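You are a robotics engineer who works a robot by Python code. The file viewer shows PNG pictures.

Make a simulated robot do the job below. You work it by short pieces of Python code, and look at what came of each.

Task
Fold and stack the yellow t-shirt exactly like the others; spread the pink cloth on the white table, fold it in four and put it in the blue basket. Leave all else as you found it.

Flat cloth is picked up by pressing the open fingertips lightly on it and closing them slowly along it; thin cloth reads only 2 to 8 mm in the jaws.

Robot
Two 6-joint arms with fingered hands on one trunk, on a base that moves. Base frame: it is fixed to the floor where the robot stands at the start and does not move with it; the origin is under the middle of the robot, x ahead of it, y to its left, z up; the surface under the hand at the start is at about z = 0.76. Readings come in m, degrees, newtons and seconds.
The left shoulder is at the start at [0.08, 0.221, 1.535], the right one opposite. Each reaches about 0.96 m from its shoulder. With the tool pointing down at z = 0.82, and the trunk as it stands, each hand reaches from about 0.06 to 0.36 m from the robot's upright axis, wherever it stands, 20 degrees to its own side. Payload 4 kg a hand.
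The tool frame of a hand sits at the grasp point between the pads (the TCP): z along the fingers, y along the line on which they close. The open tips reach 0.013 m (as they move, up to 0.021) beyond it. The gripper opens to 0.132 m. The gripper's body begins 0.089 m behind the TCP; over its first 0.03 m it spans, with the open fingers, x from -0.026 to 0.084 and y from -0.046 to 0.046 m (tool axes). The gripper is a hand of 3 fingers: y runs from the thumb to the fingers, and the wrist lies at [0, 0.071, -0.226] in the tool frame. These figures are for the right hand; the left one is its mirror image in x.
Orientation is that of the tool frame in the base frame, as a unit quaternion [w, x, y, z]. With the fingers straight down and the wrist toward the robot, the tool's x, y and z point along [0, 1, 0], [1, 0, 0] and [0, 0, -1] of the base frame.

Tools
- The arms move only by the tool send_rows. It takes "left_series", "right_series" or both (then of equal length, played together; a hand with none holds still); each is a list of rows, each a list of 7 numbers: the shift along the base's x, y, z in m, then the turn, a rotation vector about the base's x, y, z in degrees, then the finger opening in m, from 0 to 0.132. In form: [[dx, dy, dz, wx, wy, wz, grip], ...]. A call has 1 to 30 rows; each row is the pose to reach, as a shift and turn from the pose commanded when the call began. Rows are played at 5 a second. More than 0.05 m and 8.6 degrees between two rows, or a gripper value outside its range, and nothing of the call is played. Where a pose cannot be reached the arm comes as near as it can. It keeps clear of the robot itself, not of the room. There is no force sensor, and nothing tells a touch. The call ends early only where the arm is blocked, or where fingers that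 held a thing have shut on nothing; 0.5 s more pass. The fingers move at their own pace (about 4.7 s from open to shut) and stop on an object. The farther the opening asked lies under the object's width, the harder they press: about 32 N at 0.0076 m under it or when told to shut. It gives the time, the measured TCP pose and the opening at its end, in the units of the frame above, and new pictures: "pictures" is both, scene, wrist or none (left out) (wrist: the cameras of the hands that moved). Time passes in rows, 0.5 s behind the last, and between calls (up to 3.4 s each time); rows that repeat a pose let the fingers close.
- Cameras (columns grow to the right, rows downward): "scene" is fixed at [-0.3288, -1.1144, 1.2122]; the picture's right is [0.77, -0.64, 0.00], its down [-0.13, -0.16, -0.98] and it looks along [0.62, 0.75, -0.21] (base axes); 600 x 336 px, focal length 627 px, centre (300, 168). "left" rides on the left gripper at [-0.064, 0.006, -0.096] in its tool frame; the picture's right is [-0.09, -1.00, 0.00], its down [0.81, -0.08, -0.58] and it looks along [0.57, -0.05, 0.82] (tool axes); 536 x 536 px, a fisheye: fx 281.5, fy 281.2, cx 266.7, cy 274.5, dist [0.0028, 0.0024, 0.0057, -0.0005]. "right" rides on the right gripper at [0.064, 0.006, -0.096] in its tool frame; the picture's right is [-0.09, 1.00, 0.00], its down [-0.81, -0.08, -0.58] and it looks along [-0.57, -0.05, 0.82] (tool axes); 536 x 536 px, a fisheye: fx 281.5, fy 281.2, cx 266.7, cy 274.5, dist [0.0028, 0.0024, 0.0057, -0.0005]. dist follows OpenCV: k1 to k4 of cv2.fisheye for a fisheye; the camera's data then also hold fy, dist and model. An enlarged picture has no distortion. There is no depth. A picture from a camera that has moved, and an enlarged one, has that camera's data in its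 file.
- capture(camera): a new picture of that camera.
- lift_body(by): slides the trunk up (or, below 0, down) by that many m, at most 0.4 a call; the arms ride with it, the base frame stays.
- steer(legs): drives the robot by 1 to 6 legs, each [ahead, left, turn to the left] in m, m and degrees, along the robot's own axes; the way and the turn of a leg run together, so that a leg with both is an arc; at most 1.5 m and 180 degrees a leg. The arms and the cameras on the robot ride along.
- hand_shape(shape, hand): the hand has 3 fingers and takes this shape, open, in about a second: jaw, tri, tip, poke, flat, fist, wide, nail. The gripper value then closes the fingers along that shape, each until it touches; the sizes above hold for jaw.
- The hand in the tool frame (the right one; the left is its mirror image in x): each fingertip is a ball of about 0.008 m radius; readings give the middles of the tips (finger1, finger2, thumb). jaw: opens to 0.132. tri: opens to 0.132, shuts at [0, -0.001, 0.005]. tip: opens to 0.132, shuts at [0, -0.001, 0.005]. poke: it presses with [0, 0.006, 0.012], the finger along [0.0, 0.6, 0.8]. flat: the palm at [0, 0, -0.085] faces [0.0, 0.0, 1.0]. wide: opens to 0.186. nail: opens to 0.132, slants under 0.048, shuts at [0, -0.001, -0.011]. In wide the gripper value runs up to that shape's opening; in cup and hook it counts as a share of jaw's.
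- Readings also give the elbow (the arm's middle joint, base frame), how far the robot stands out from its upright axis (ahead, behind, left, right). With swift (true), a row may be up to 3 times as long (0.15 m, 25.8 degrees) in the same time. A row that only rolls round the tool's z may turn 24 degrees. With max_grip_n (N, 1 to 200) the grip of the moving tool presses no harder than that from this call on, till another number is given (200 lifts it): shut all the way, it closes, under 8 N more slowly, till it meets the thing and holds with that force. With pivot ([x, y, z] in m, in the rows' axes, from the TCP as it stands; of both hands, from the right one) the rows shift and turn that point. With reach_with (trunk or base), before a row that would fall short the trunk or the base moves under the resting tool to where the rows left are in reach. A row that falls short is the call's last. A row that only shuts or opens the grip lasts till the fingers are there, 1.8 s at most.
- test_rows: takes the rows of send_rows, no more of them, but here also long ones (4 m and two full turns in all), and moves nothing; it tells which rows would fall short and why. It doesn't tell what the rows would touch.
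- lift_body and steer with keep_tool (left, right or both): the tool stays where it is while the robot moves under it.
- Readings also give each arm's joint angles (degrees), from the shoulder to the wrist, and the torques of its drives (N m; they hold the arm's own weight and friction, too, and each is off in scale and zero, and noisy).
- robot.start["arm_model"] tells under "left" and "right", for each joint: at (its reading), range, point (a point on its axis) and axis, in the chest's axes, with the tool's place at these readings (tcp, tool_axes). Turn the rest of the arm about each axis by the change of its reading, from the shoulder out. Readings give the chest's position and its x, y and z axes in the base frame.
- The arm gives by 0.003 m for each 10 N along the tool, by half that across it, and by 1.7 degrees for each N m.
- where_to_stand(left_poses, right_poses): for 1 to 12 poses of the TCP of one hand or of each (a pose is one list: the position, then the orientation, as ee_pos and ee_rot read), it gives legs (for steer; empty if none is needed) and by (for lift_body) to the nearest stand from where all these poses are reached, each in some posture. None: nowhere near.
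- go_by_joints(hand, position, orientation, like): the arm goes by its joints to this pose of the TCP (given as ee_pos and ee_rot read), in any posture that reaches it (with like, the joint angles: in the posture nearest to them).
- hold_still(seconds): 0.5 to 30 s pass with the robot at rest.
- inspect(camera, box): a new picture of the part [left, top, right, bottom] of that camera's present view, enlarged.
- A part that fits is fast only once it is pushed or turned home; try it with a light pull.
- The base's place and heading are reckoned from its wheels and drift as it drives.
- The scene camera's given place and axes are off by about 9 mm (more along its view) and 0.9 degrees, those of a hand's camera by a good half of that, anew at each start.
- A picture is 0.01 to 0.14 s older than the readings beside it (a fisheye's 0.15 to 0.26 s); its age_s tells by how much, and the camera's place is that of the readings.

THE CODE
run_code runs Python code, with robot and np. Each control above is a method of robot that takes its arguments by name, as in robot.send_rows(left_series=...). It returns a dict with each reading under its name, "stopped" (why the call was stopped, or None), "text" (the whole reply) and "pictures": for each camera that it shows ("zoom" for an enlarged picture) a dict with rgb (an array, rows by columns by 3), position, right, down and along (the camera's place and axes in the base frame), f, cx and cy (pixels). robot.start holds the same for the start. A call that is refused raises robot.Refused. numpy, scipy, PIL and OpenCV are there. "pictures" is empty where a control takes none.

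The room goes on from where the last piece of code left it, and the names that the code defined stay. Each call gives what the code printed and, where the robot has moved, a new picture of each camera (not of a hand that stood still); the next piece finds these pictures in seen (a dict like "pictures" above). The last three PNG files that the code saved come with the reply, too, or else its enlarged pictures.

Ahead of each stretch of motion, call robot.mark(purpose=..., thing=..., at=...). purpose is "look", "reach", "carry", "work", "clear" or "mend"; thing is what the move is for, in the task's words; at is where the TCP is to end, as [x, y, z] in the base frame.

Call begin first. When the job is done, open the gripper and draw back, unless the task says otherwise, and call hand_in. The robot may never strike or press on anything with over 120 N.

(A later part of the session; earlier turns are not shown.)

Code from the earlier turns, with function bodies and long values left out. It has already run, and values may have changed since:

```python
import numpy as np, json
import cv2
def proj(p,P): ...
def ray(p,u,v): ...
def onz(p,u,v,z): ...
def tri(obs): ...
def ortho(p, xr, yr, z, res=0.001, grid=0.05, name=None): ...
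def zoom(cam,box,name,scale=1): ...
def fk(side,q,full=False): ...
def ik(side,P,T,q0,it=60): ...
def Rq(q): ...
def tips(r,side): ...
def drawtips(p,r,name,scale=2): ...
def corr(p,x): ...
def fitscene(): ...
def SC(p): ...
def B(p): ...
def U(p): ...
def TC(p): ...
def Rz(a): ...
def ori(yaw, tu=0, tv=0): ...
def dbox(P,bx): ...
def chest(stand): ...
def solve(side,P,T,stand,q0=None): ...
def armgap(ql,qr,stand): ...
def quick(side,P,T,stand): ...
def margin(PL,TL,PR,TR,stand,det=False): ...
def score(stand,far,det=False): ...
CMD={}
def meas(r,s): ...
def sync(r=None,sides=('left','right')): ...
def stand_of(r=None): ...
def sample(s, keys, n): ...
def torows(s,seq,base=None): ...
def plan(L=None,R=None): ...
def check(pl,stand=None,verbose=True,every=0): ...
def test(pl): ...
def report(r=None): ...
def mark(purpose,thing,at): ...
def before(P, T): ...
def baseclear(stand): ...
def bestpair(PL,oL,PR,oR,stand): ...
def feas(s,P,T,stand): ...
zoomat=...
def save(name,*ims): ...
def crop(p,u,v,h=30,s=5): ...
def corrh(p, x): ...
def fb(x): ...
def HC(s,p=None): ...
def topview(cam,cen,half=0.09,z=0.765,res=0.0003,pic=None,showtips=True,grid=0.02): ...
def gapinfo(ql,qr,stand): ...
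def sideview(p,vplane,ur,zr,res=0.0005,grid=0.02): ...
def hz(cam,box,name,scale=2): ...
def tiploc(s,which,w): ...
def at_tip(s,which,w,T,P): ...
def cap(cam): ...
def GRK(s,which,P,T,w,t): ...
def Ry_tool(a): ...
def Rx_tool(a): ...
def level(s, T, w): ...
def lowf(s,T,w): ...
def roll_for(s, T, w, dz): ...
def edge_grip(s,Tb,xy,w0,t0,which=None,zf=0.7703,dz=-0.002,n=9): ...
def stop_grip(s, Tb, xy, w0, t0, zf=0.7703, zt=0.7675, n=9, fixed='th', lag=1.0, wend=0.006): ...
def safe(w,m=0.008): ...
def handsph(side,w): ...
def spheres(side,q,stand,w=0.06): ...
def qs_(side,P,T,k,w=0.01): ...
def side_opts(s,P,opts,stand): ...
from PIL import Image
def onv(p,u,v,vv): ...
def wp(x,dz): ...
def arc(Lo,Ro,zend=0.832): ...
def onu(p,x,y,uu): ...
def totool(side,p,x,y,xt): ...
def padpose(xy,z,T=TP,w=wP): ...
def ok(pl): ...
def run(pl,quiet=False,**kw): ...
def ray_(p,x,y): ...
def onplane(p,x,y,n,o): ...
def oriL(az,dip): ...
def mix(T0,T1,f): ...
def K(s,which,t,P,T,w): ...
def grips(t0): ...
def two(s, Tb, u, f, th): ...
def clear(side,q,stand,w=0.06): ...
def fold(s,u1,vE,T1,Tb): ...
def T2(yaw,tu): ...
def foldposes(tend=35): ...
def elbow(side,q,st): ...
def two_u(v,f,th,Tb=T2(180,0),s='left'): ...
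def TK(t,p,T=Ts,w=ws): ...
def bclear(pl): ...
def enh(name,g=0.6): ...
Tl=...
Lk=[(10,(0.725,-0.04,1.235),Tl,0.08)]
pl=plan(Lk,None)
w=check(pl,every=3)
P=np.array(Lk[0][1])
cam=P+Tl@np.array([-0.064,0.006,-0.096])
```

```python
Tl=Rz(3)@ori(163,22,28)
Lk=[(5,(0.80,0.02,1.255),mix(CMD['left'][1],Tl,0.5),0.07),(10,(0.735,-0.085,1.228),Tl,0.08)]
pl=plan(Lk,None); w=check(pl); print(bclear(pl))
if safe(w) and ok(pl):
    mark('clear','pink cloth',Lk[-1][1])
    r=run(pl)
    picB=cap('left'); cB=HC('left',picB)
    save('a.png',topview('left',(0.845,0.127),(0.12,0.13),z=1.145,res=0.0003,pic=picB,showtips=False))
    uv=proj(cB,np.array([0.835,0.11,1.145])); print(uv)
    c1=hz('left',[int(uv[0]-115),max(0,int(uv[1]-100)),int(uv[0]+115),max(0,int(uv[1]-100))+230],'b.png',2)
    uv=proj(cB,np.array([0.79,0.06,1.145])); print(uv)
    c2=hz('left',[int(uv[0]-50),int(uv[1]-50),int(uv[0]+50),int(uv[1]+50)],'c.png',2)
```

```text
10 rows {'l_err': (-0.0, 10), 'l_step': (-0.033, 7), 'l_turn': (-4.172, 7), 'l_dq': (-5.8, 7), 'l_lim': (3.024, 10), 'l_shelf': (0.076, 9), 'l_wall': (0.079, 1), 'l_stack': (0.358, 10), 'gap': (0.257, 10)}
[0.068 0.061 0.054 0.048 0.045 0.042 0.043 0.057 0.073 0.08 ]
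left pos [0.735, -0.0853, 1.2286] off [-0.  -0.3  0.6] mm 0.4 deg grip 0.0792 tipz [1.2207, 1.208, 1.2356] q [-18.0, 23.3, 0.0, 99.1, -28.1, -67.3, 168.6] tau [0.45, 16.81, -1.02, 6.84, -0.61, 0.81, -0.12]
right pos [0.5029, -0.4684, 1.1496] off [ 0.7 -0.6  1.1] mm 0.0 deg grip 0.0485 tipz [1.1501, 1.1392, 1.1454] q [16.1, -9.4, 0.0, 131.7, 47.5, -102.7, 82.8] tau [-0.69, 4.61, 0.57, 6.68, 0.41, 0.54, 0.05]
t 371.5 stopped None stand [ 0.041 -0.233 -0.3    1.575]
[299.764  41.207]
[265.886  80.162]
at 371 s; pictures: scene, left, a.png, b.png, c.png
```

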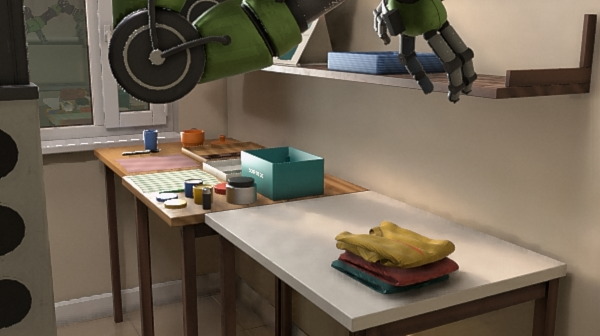

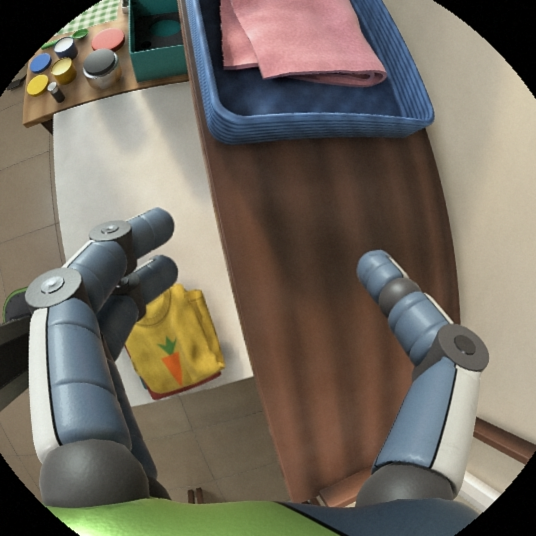

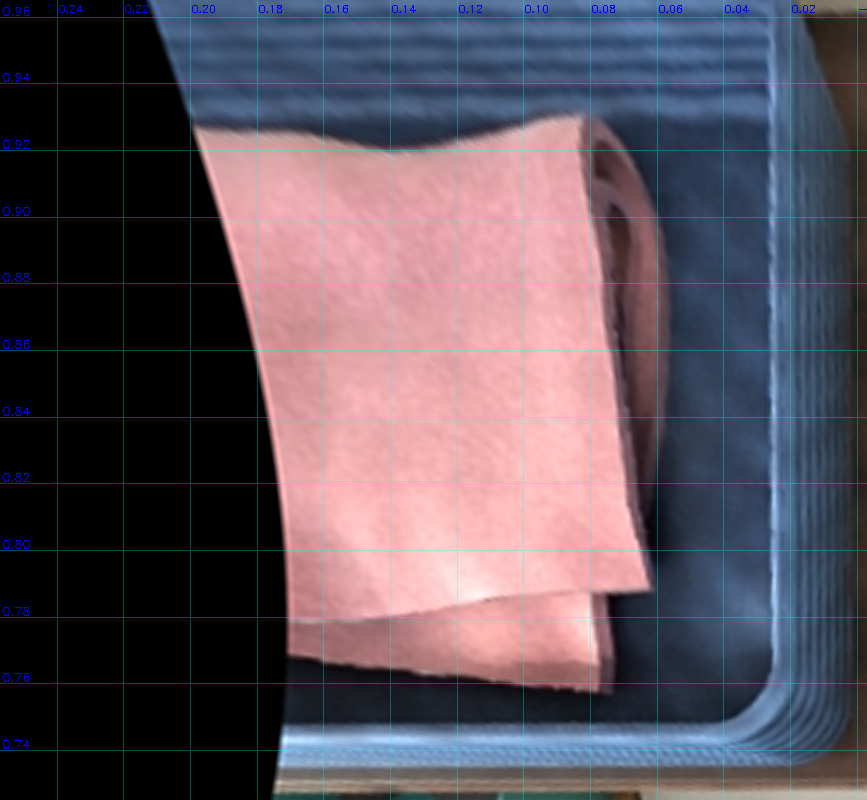

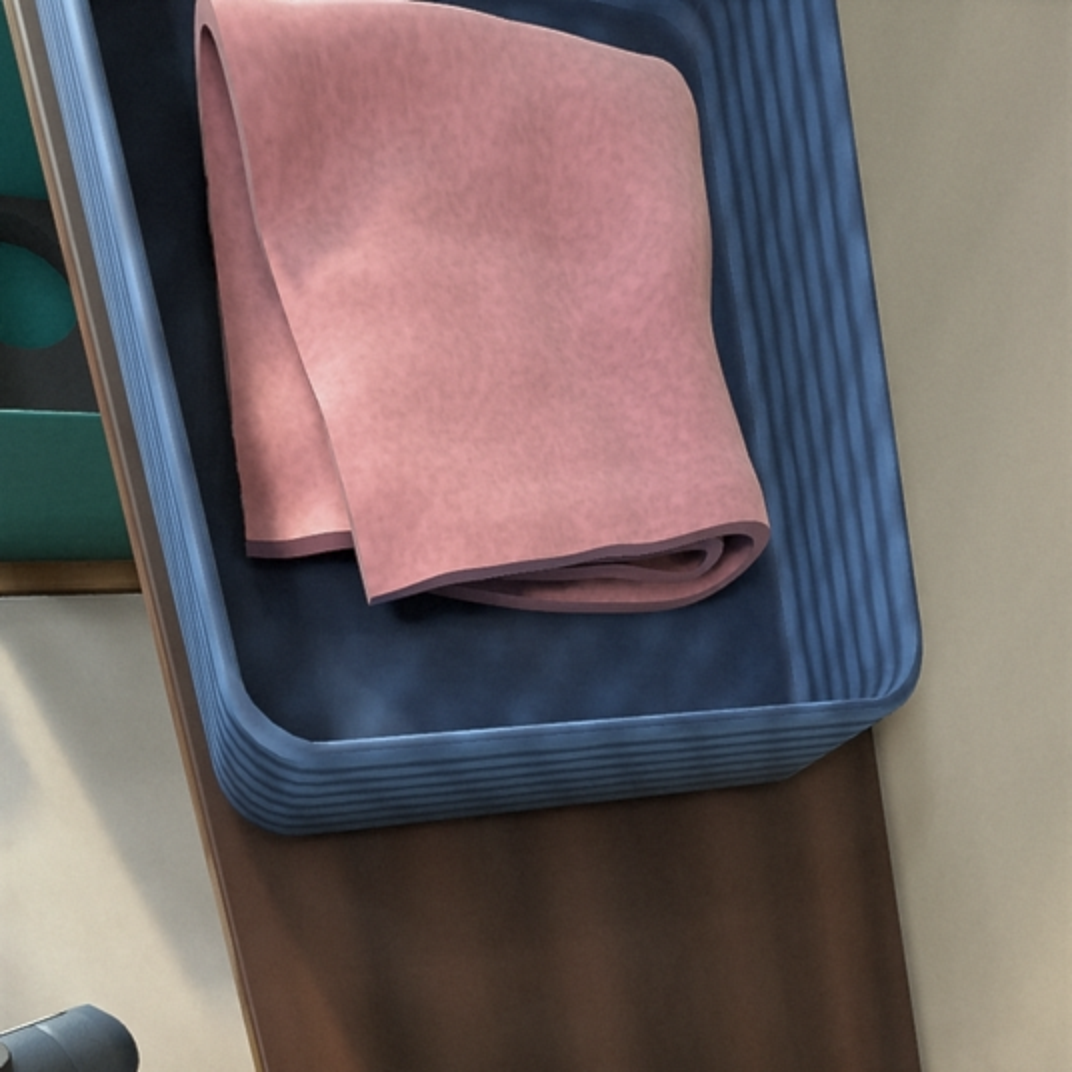

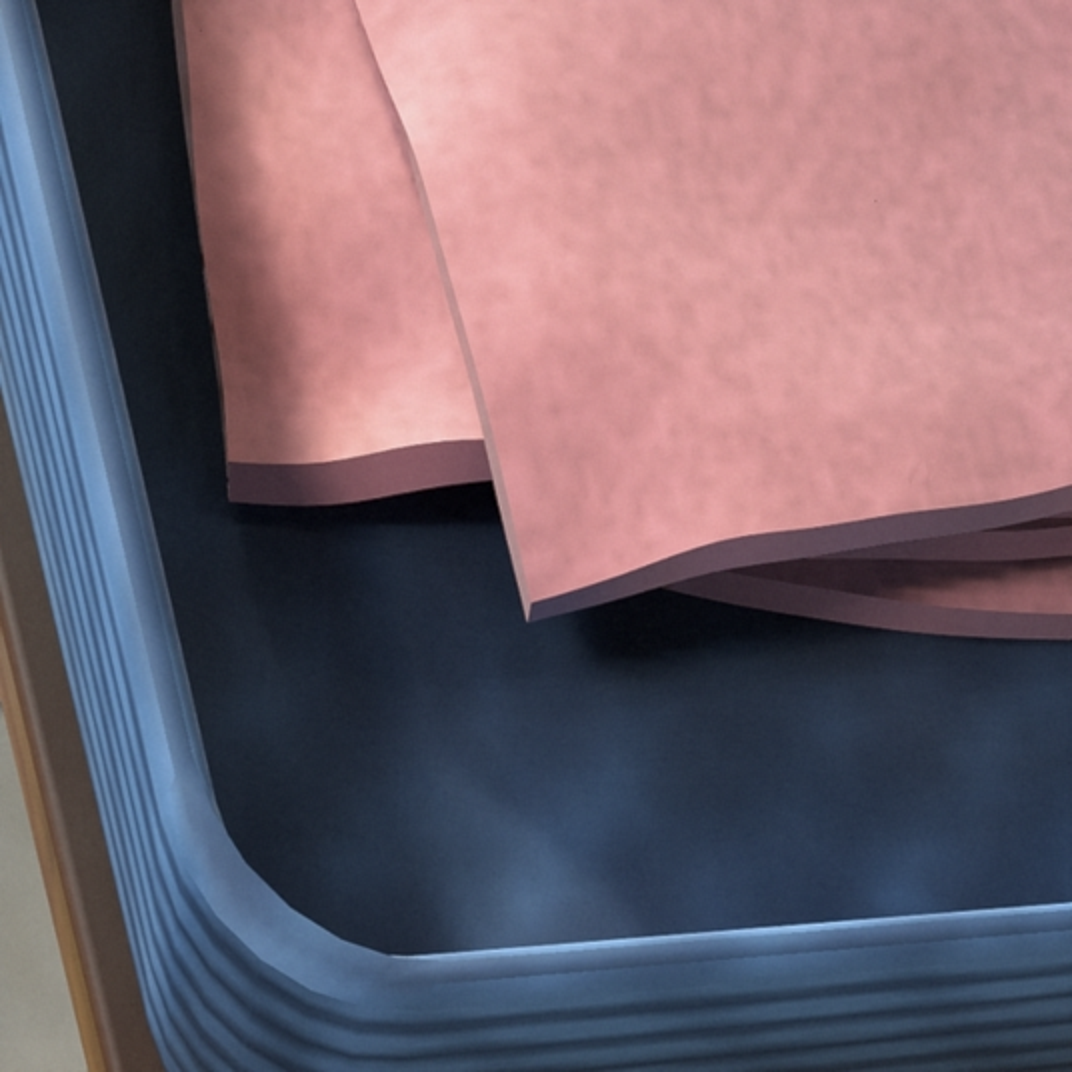

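```python
for n,(x,y),z in [('L1',(530/2,605/2),1.152),('L2',(229/2,480/2),1.139),('L4 shadow',(585/2,610/2),1.135)]:
    print(n,onz(c2,x,y,z).round(3))
c3=hz('left',[105,265,245,405],'a.png',2)
zoomat((0.70,-0.2,0.80),80,'b.png',2)
save('c.png',topview('left',(0.70,-0.19),(0.17,0.19),z=0.82,res=0.0005,pic=picB,showtips=False))
```

```text
L1 [0.786 0.057 1.152]
L2 [0.759 0.081 1.139]
L4 shadow [0.8   0.069 1.135]
at 371 s; pictures: a.png, b.png, c.png
```

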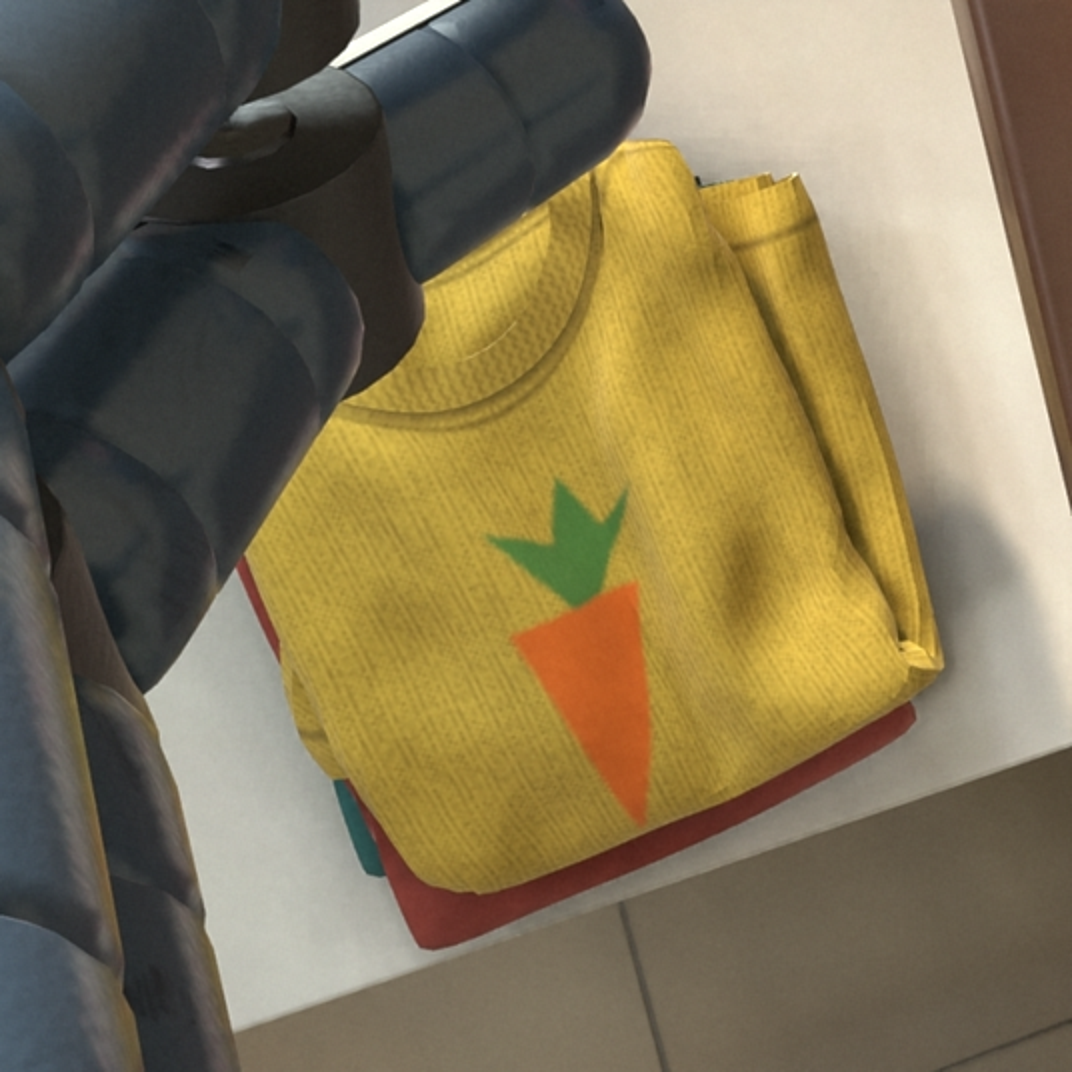

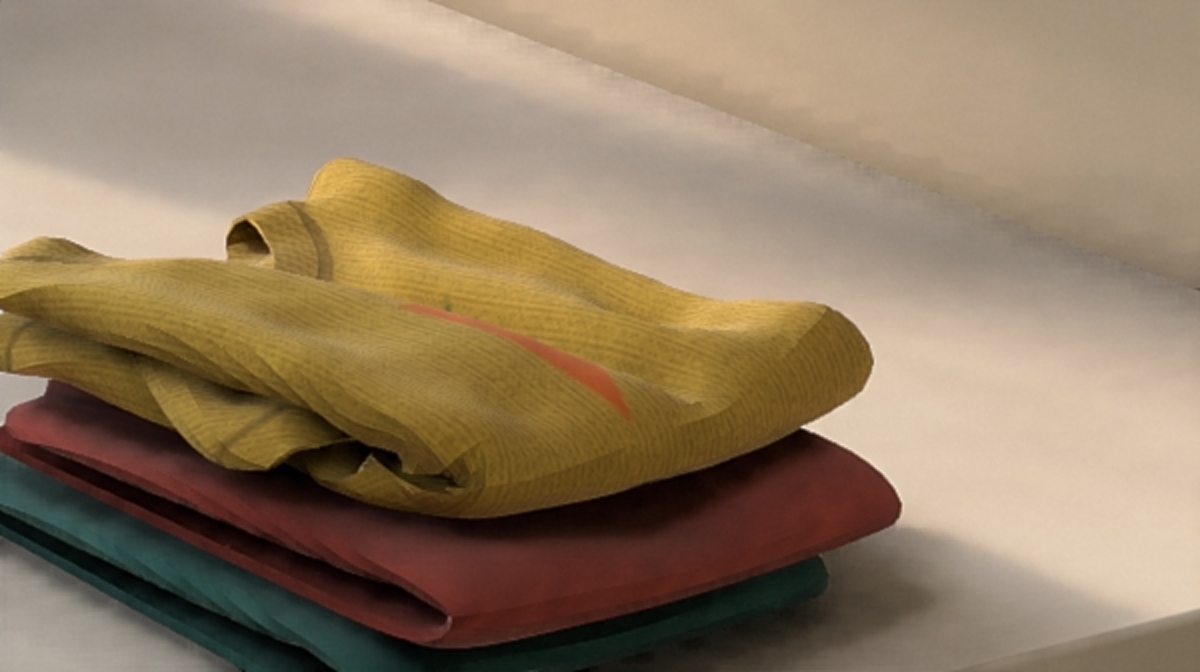

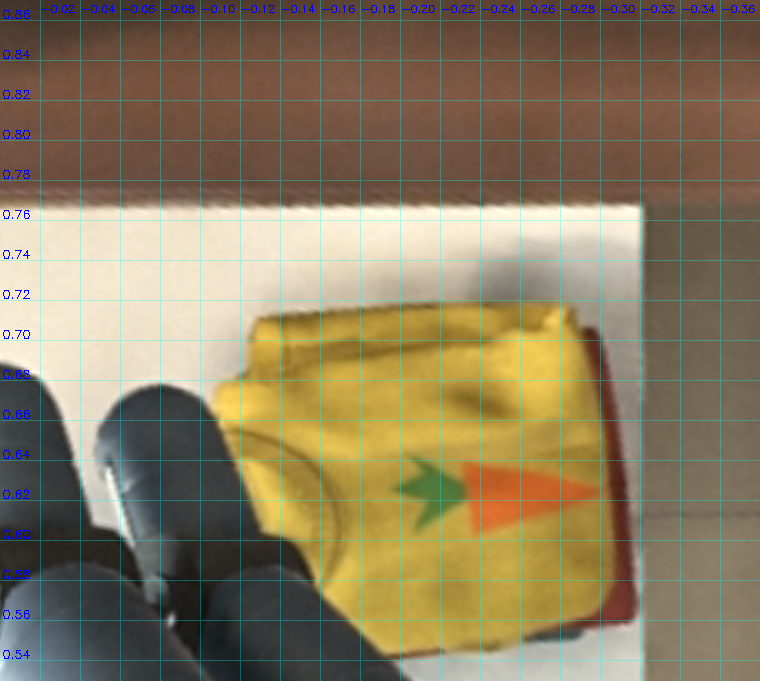

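```python
Te=Rz(3)@ori(165,28,12)
Lk=[(7,(0.61,-0.04,1.255),Te,0.10)]
pl=plan(Lk,None); w=check(pl); print(bclear(pl))
if safe(w) and ok(pl):
    mark('clear','pink cloth',Lk[-1][1])
    r=run(pl)
    zoomat((0.84,0.127,1.17),70,'a.png',2)
    s0=robot.start['pictures']['scene']['rgb']; s1=cap('scene')['rgb']
    Image.fromarray(cv2.resize(np.vstack([s0,s1]),None,fx=1.7,fy=1.7,interpolation=cv2.INTER_CUBIC)).save('b.png')
```

```text
7 rows {'l_err': (-0.0, 7), 'l_step': (-0.029, 4), 'l_turn': (-3.728, 4), 'l_dq': (-7.169, 4), 'l_lim': (3.211, 1), 'l_stack': (0.359, 1), 'gap': (0.26, 1)}
[0.082 0.091 0.106 0.108 0.115 0.124 0.128]
left pos [0.6095, -0.0402, 1.2559] off [-0.5 -0.2  0.9] mm 0.3 deg grip 0.1003 tipz [1.2329, 1.224, 1.2759] q [-9.7, 3.3, 0.0, 132.6, -10.3, -70.0, 167.5] tau [0.47, 9.83, -1.11, 6.26, -0.32, 0.79, -0.06]
right pos [0.5032, -0.4683, 1.1496] off [ 1.  -0.4  1.1] mm 0.0 deg grip 0.0485 tipz [1.1501, 1.1392, 1.1454] q [16.1, -9.2, 0.0, 131.5, 47.5, -102.6, 82.8] tau [-0.51, 4.19, 0.58, 7.03, 0.44, 0.5, 0.03]
t 373.5 stopped None stand [ 0.041 -0.233 -0.3    1.575]
at 374 s; pictures: scene, left, a.png, b.png
```

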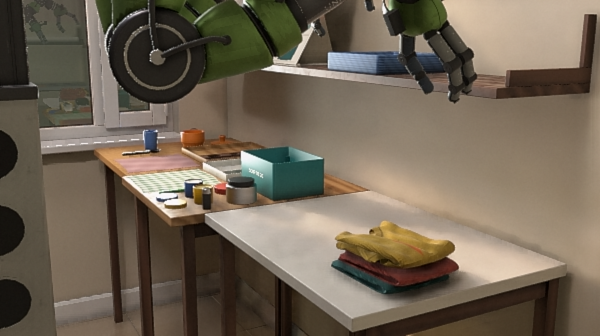

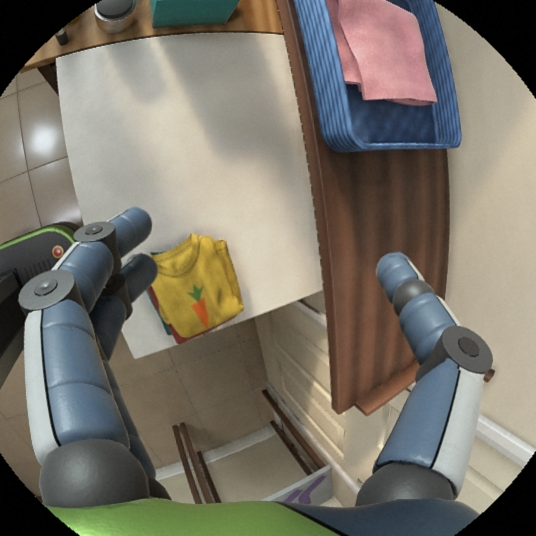

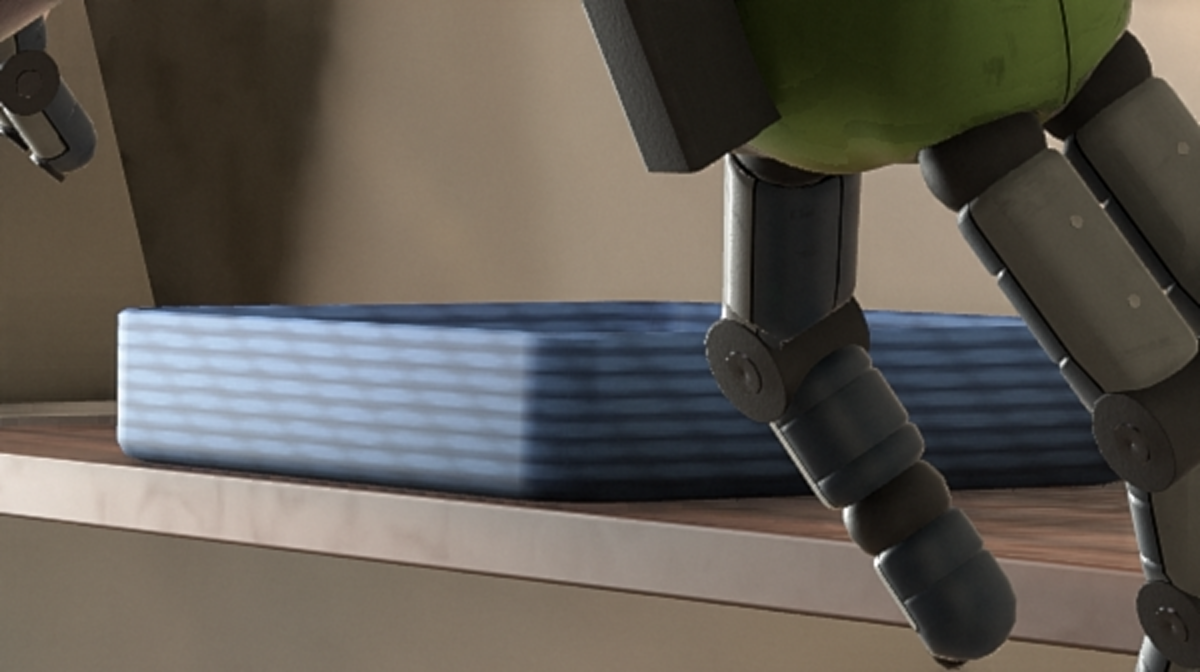

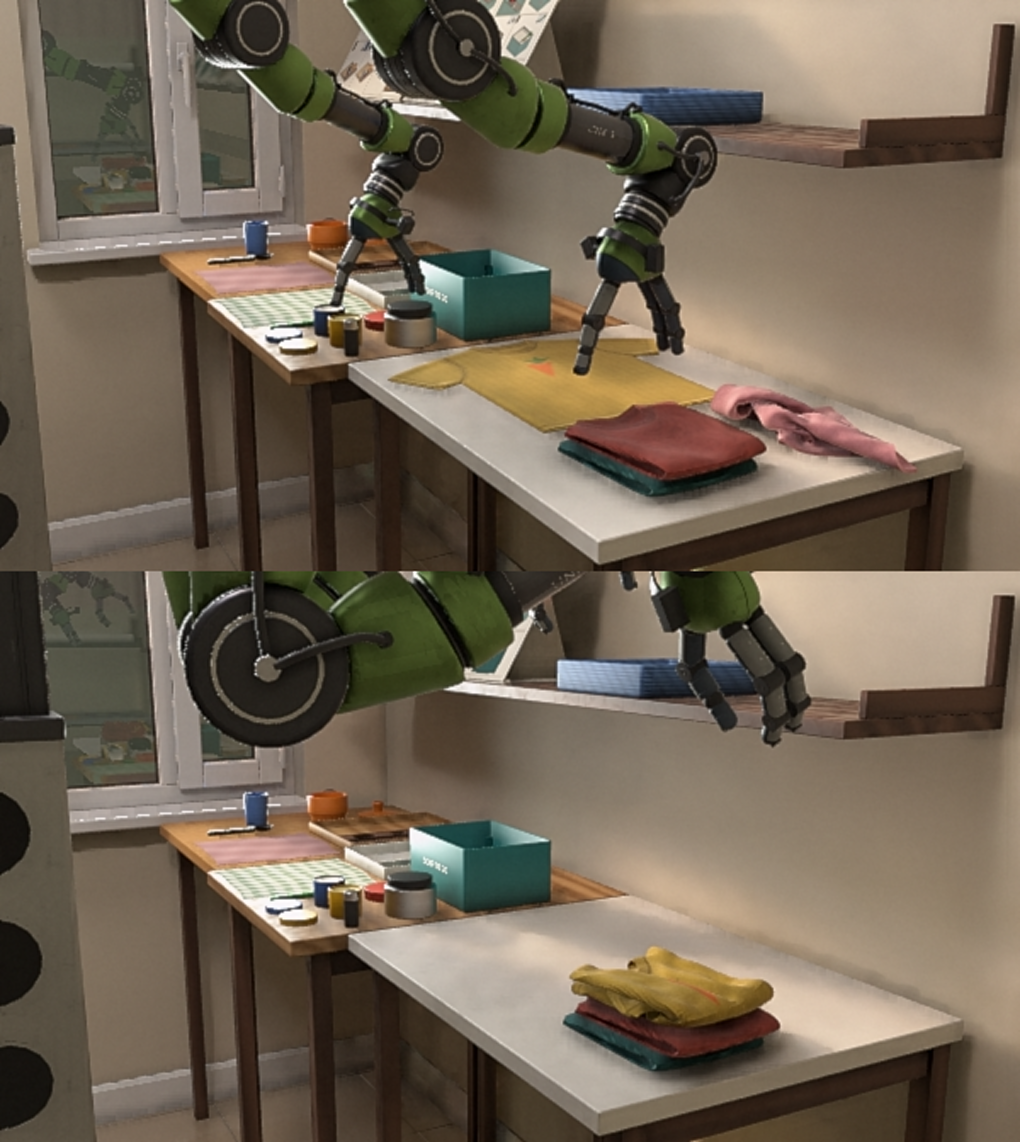

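Request:
hand_in()

```text
Handed in.
```

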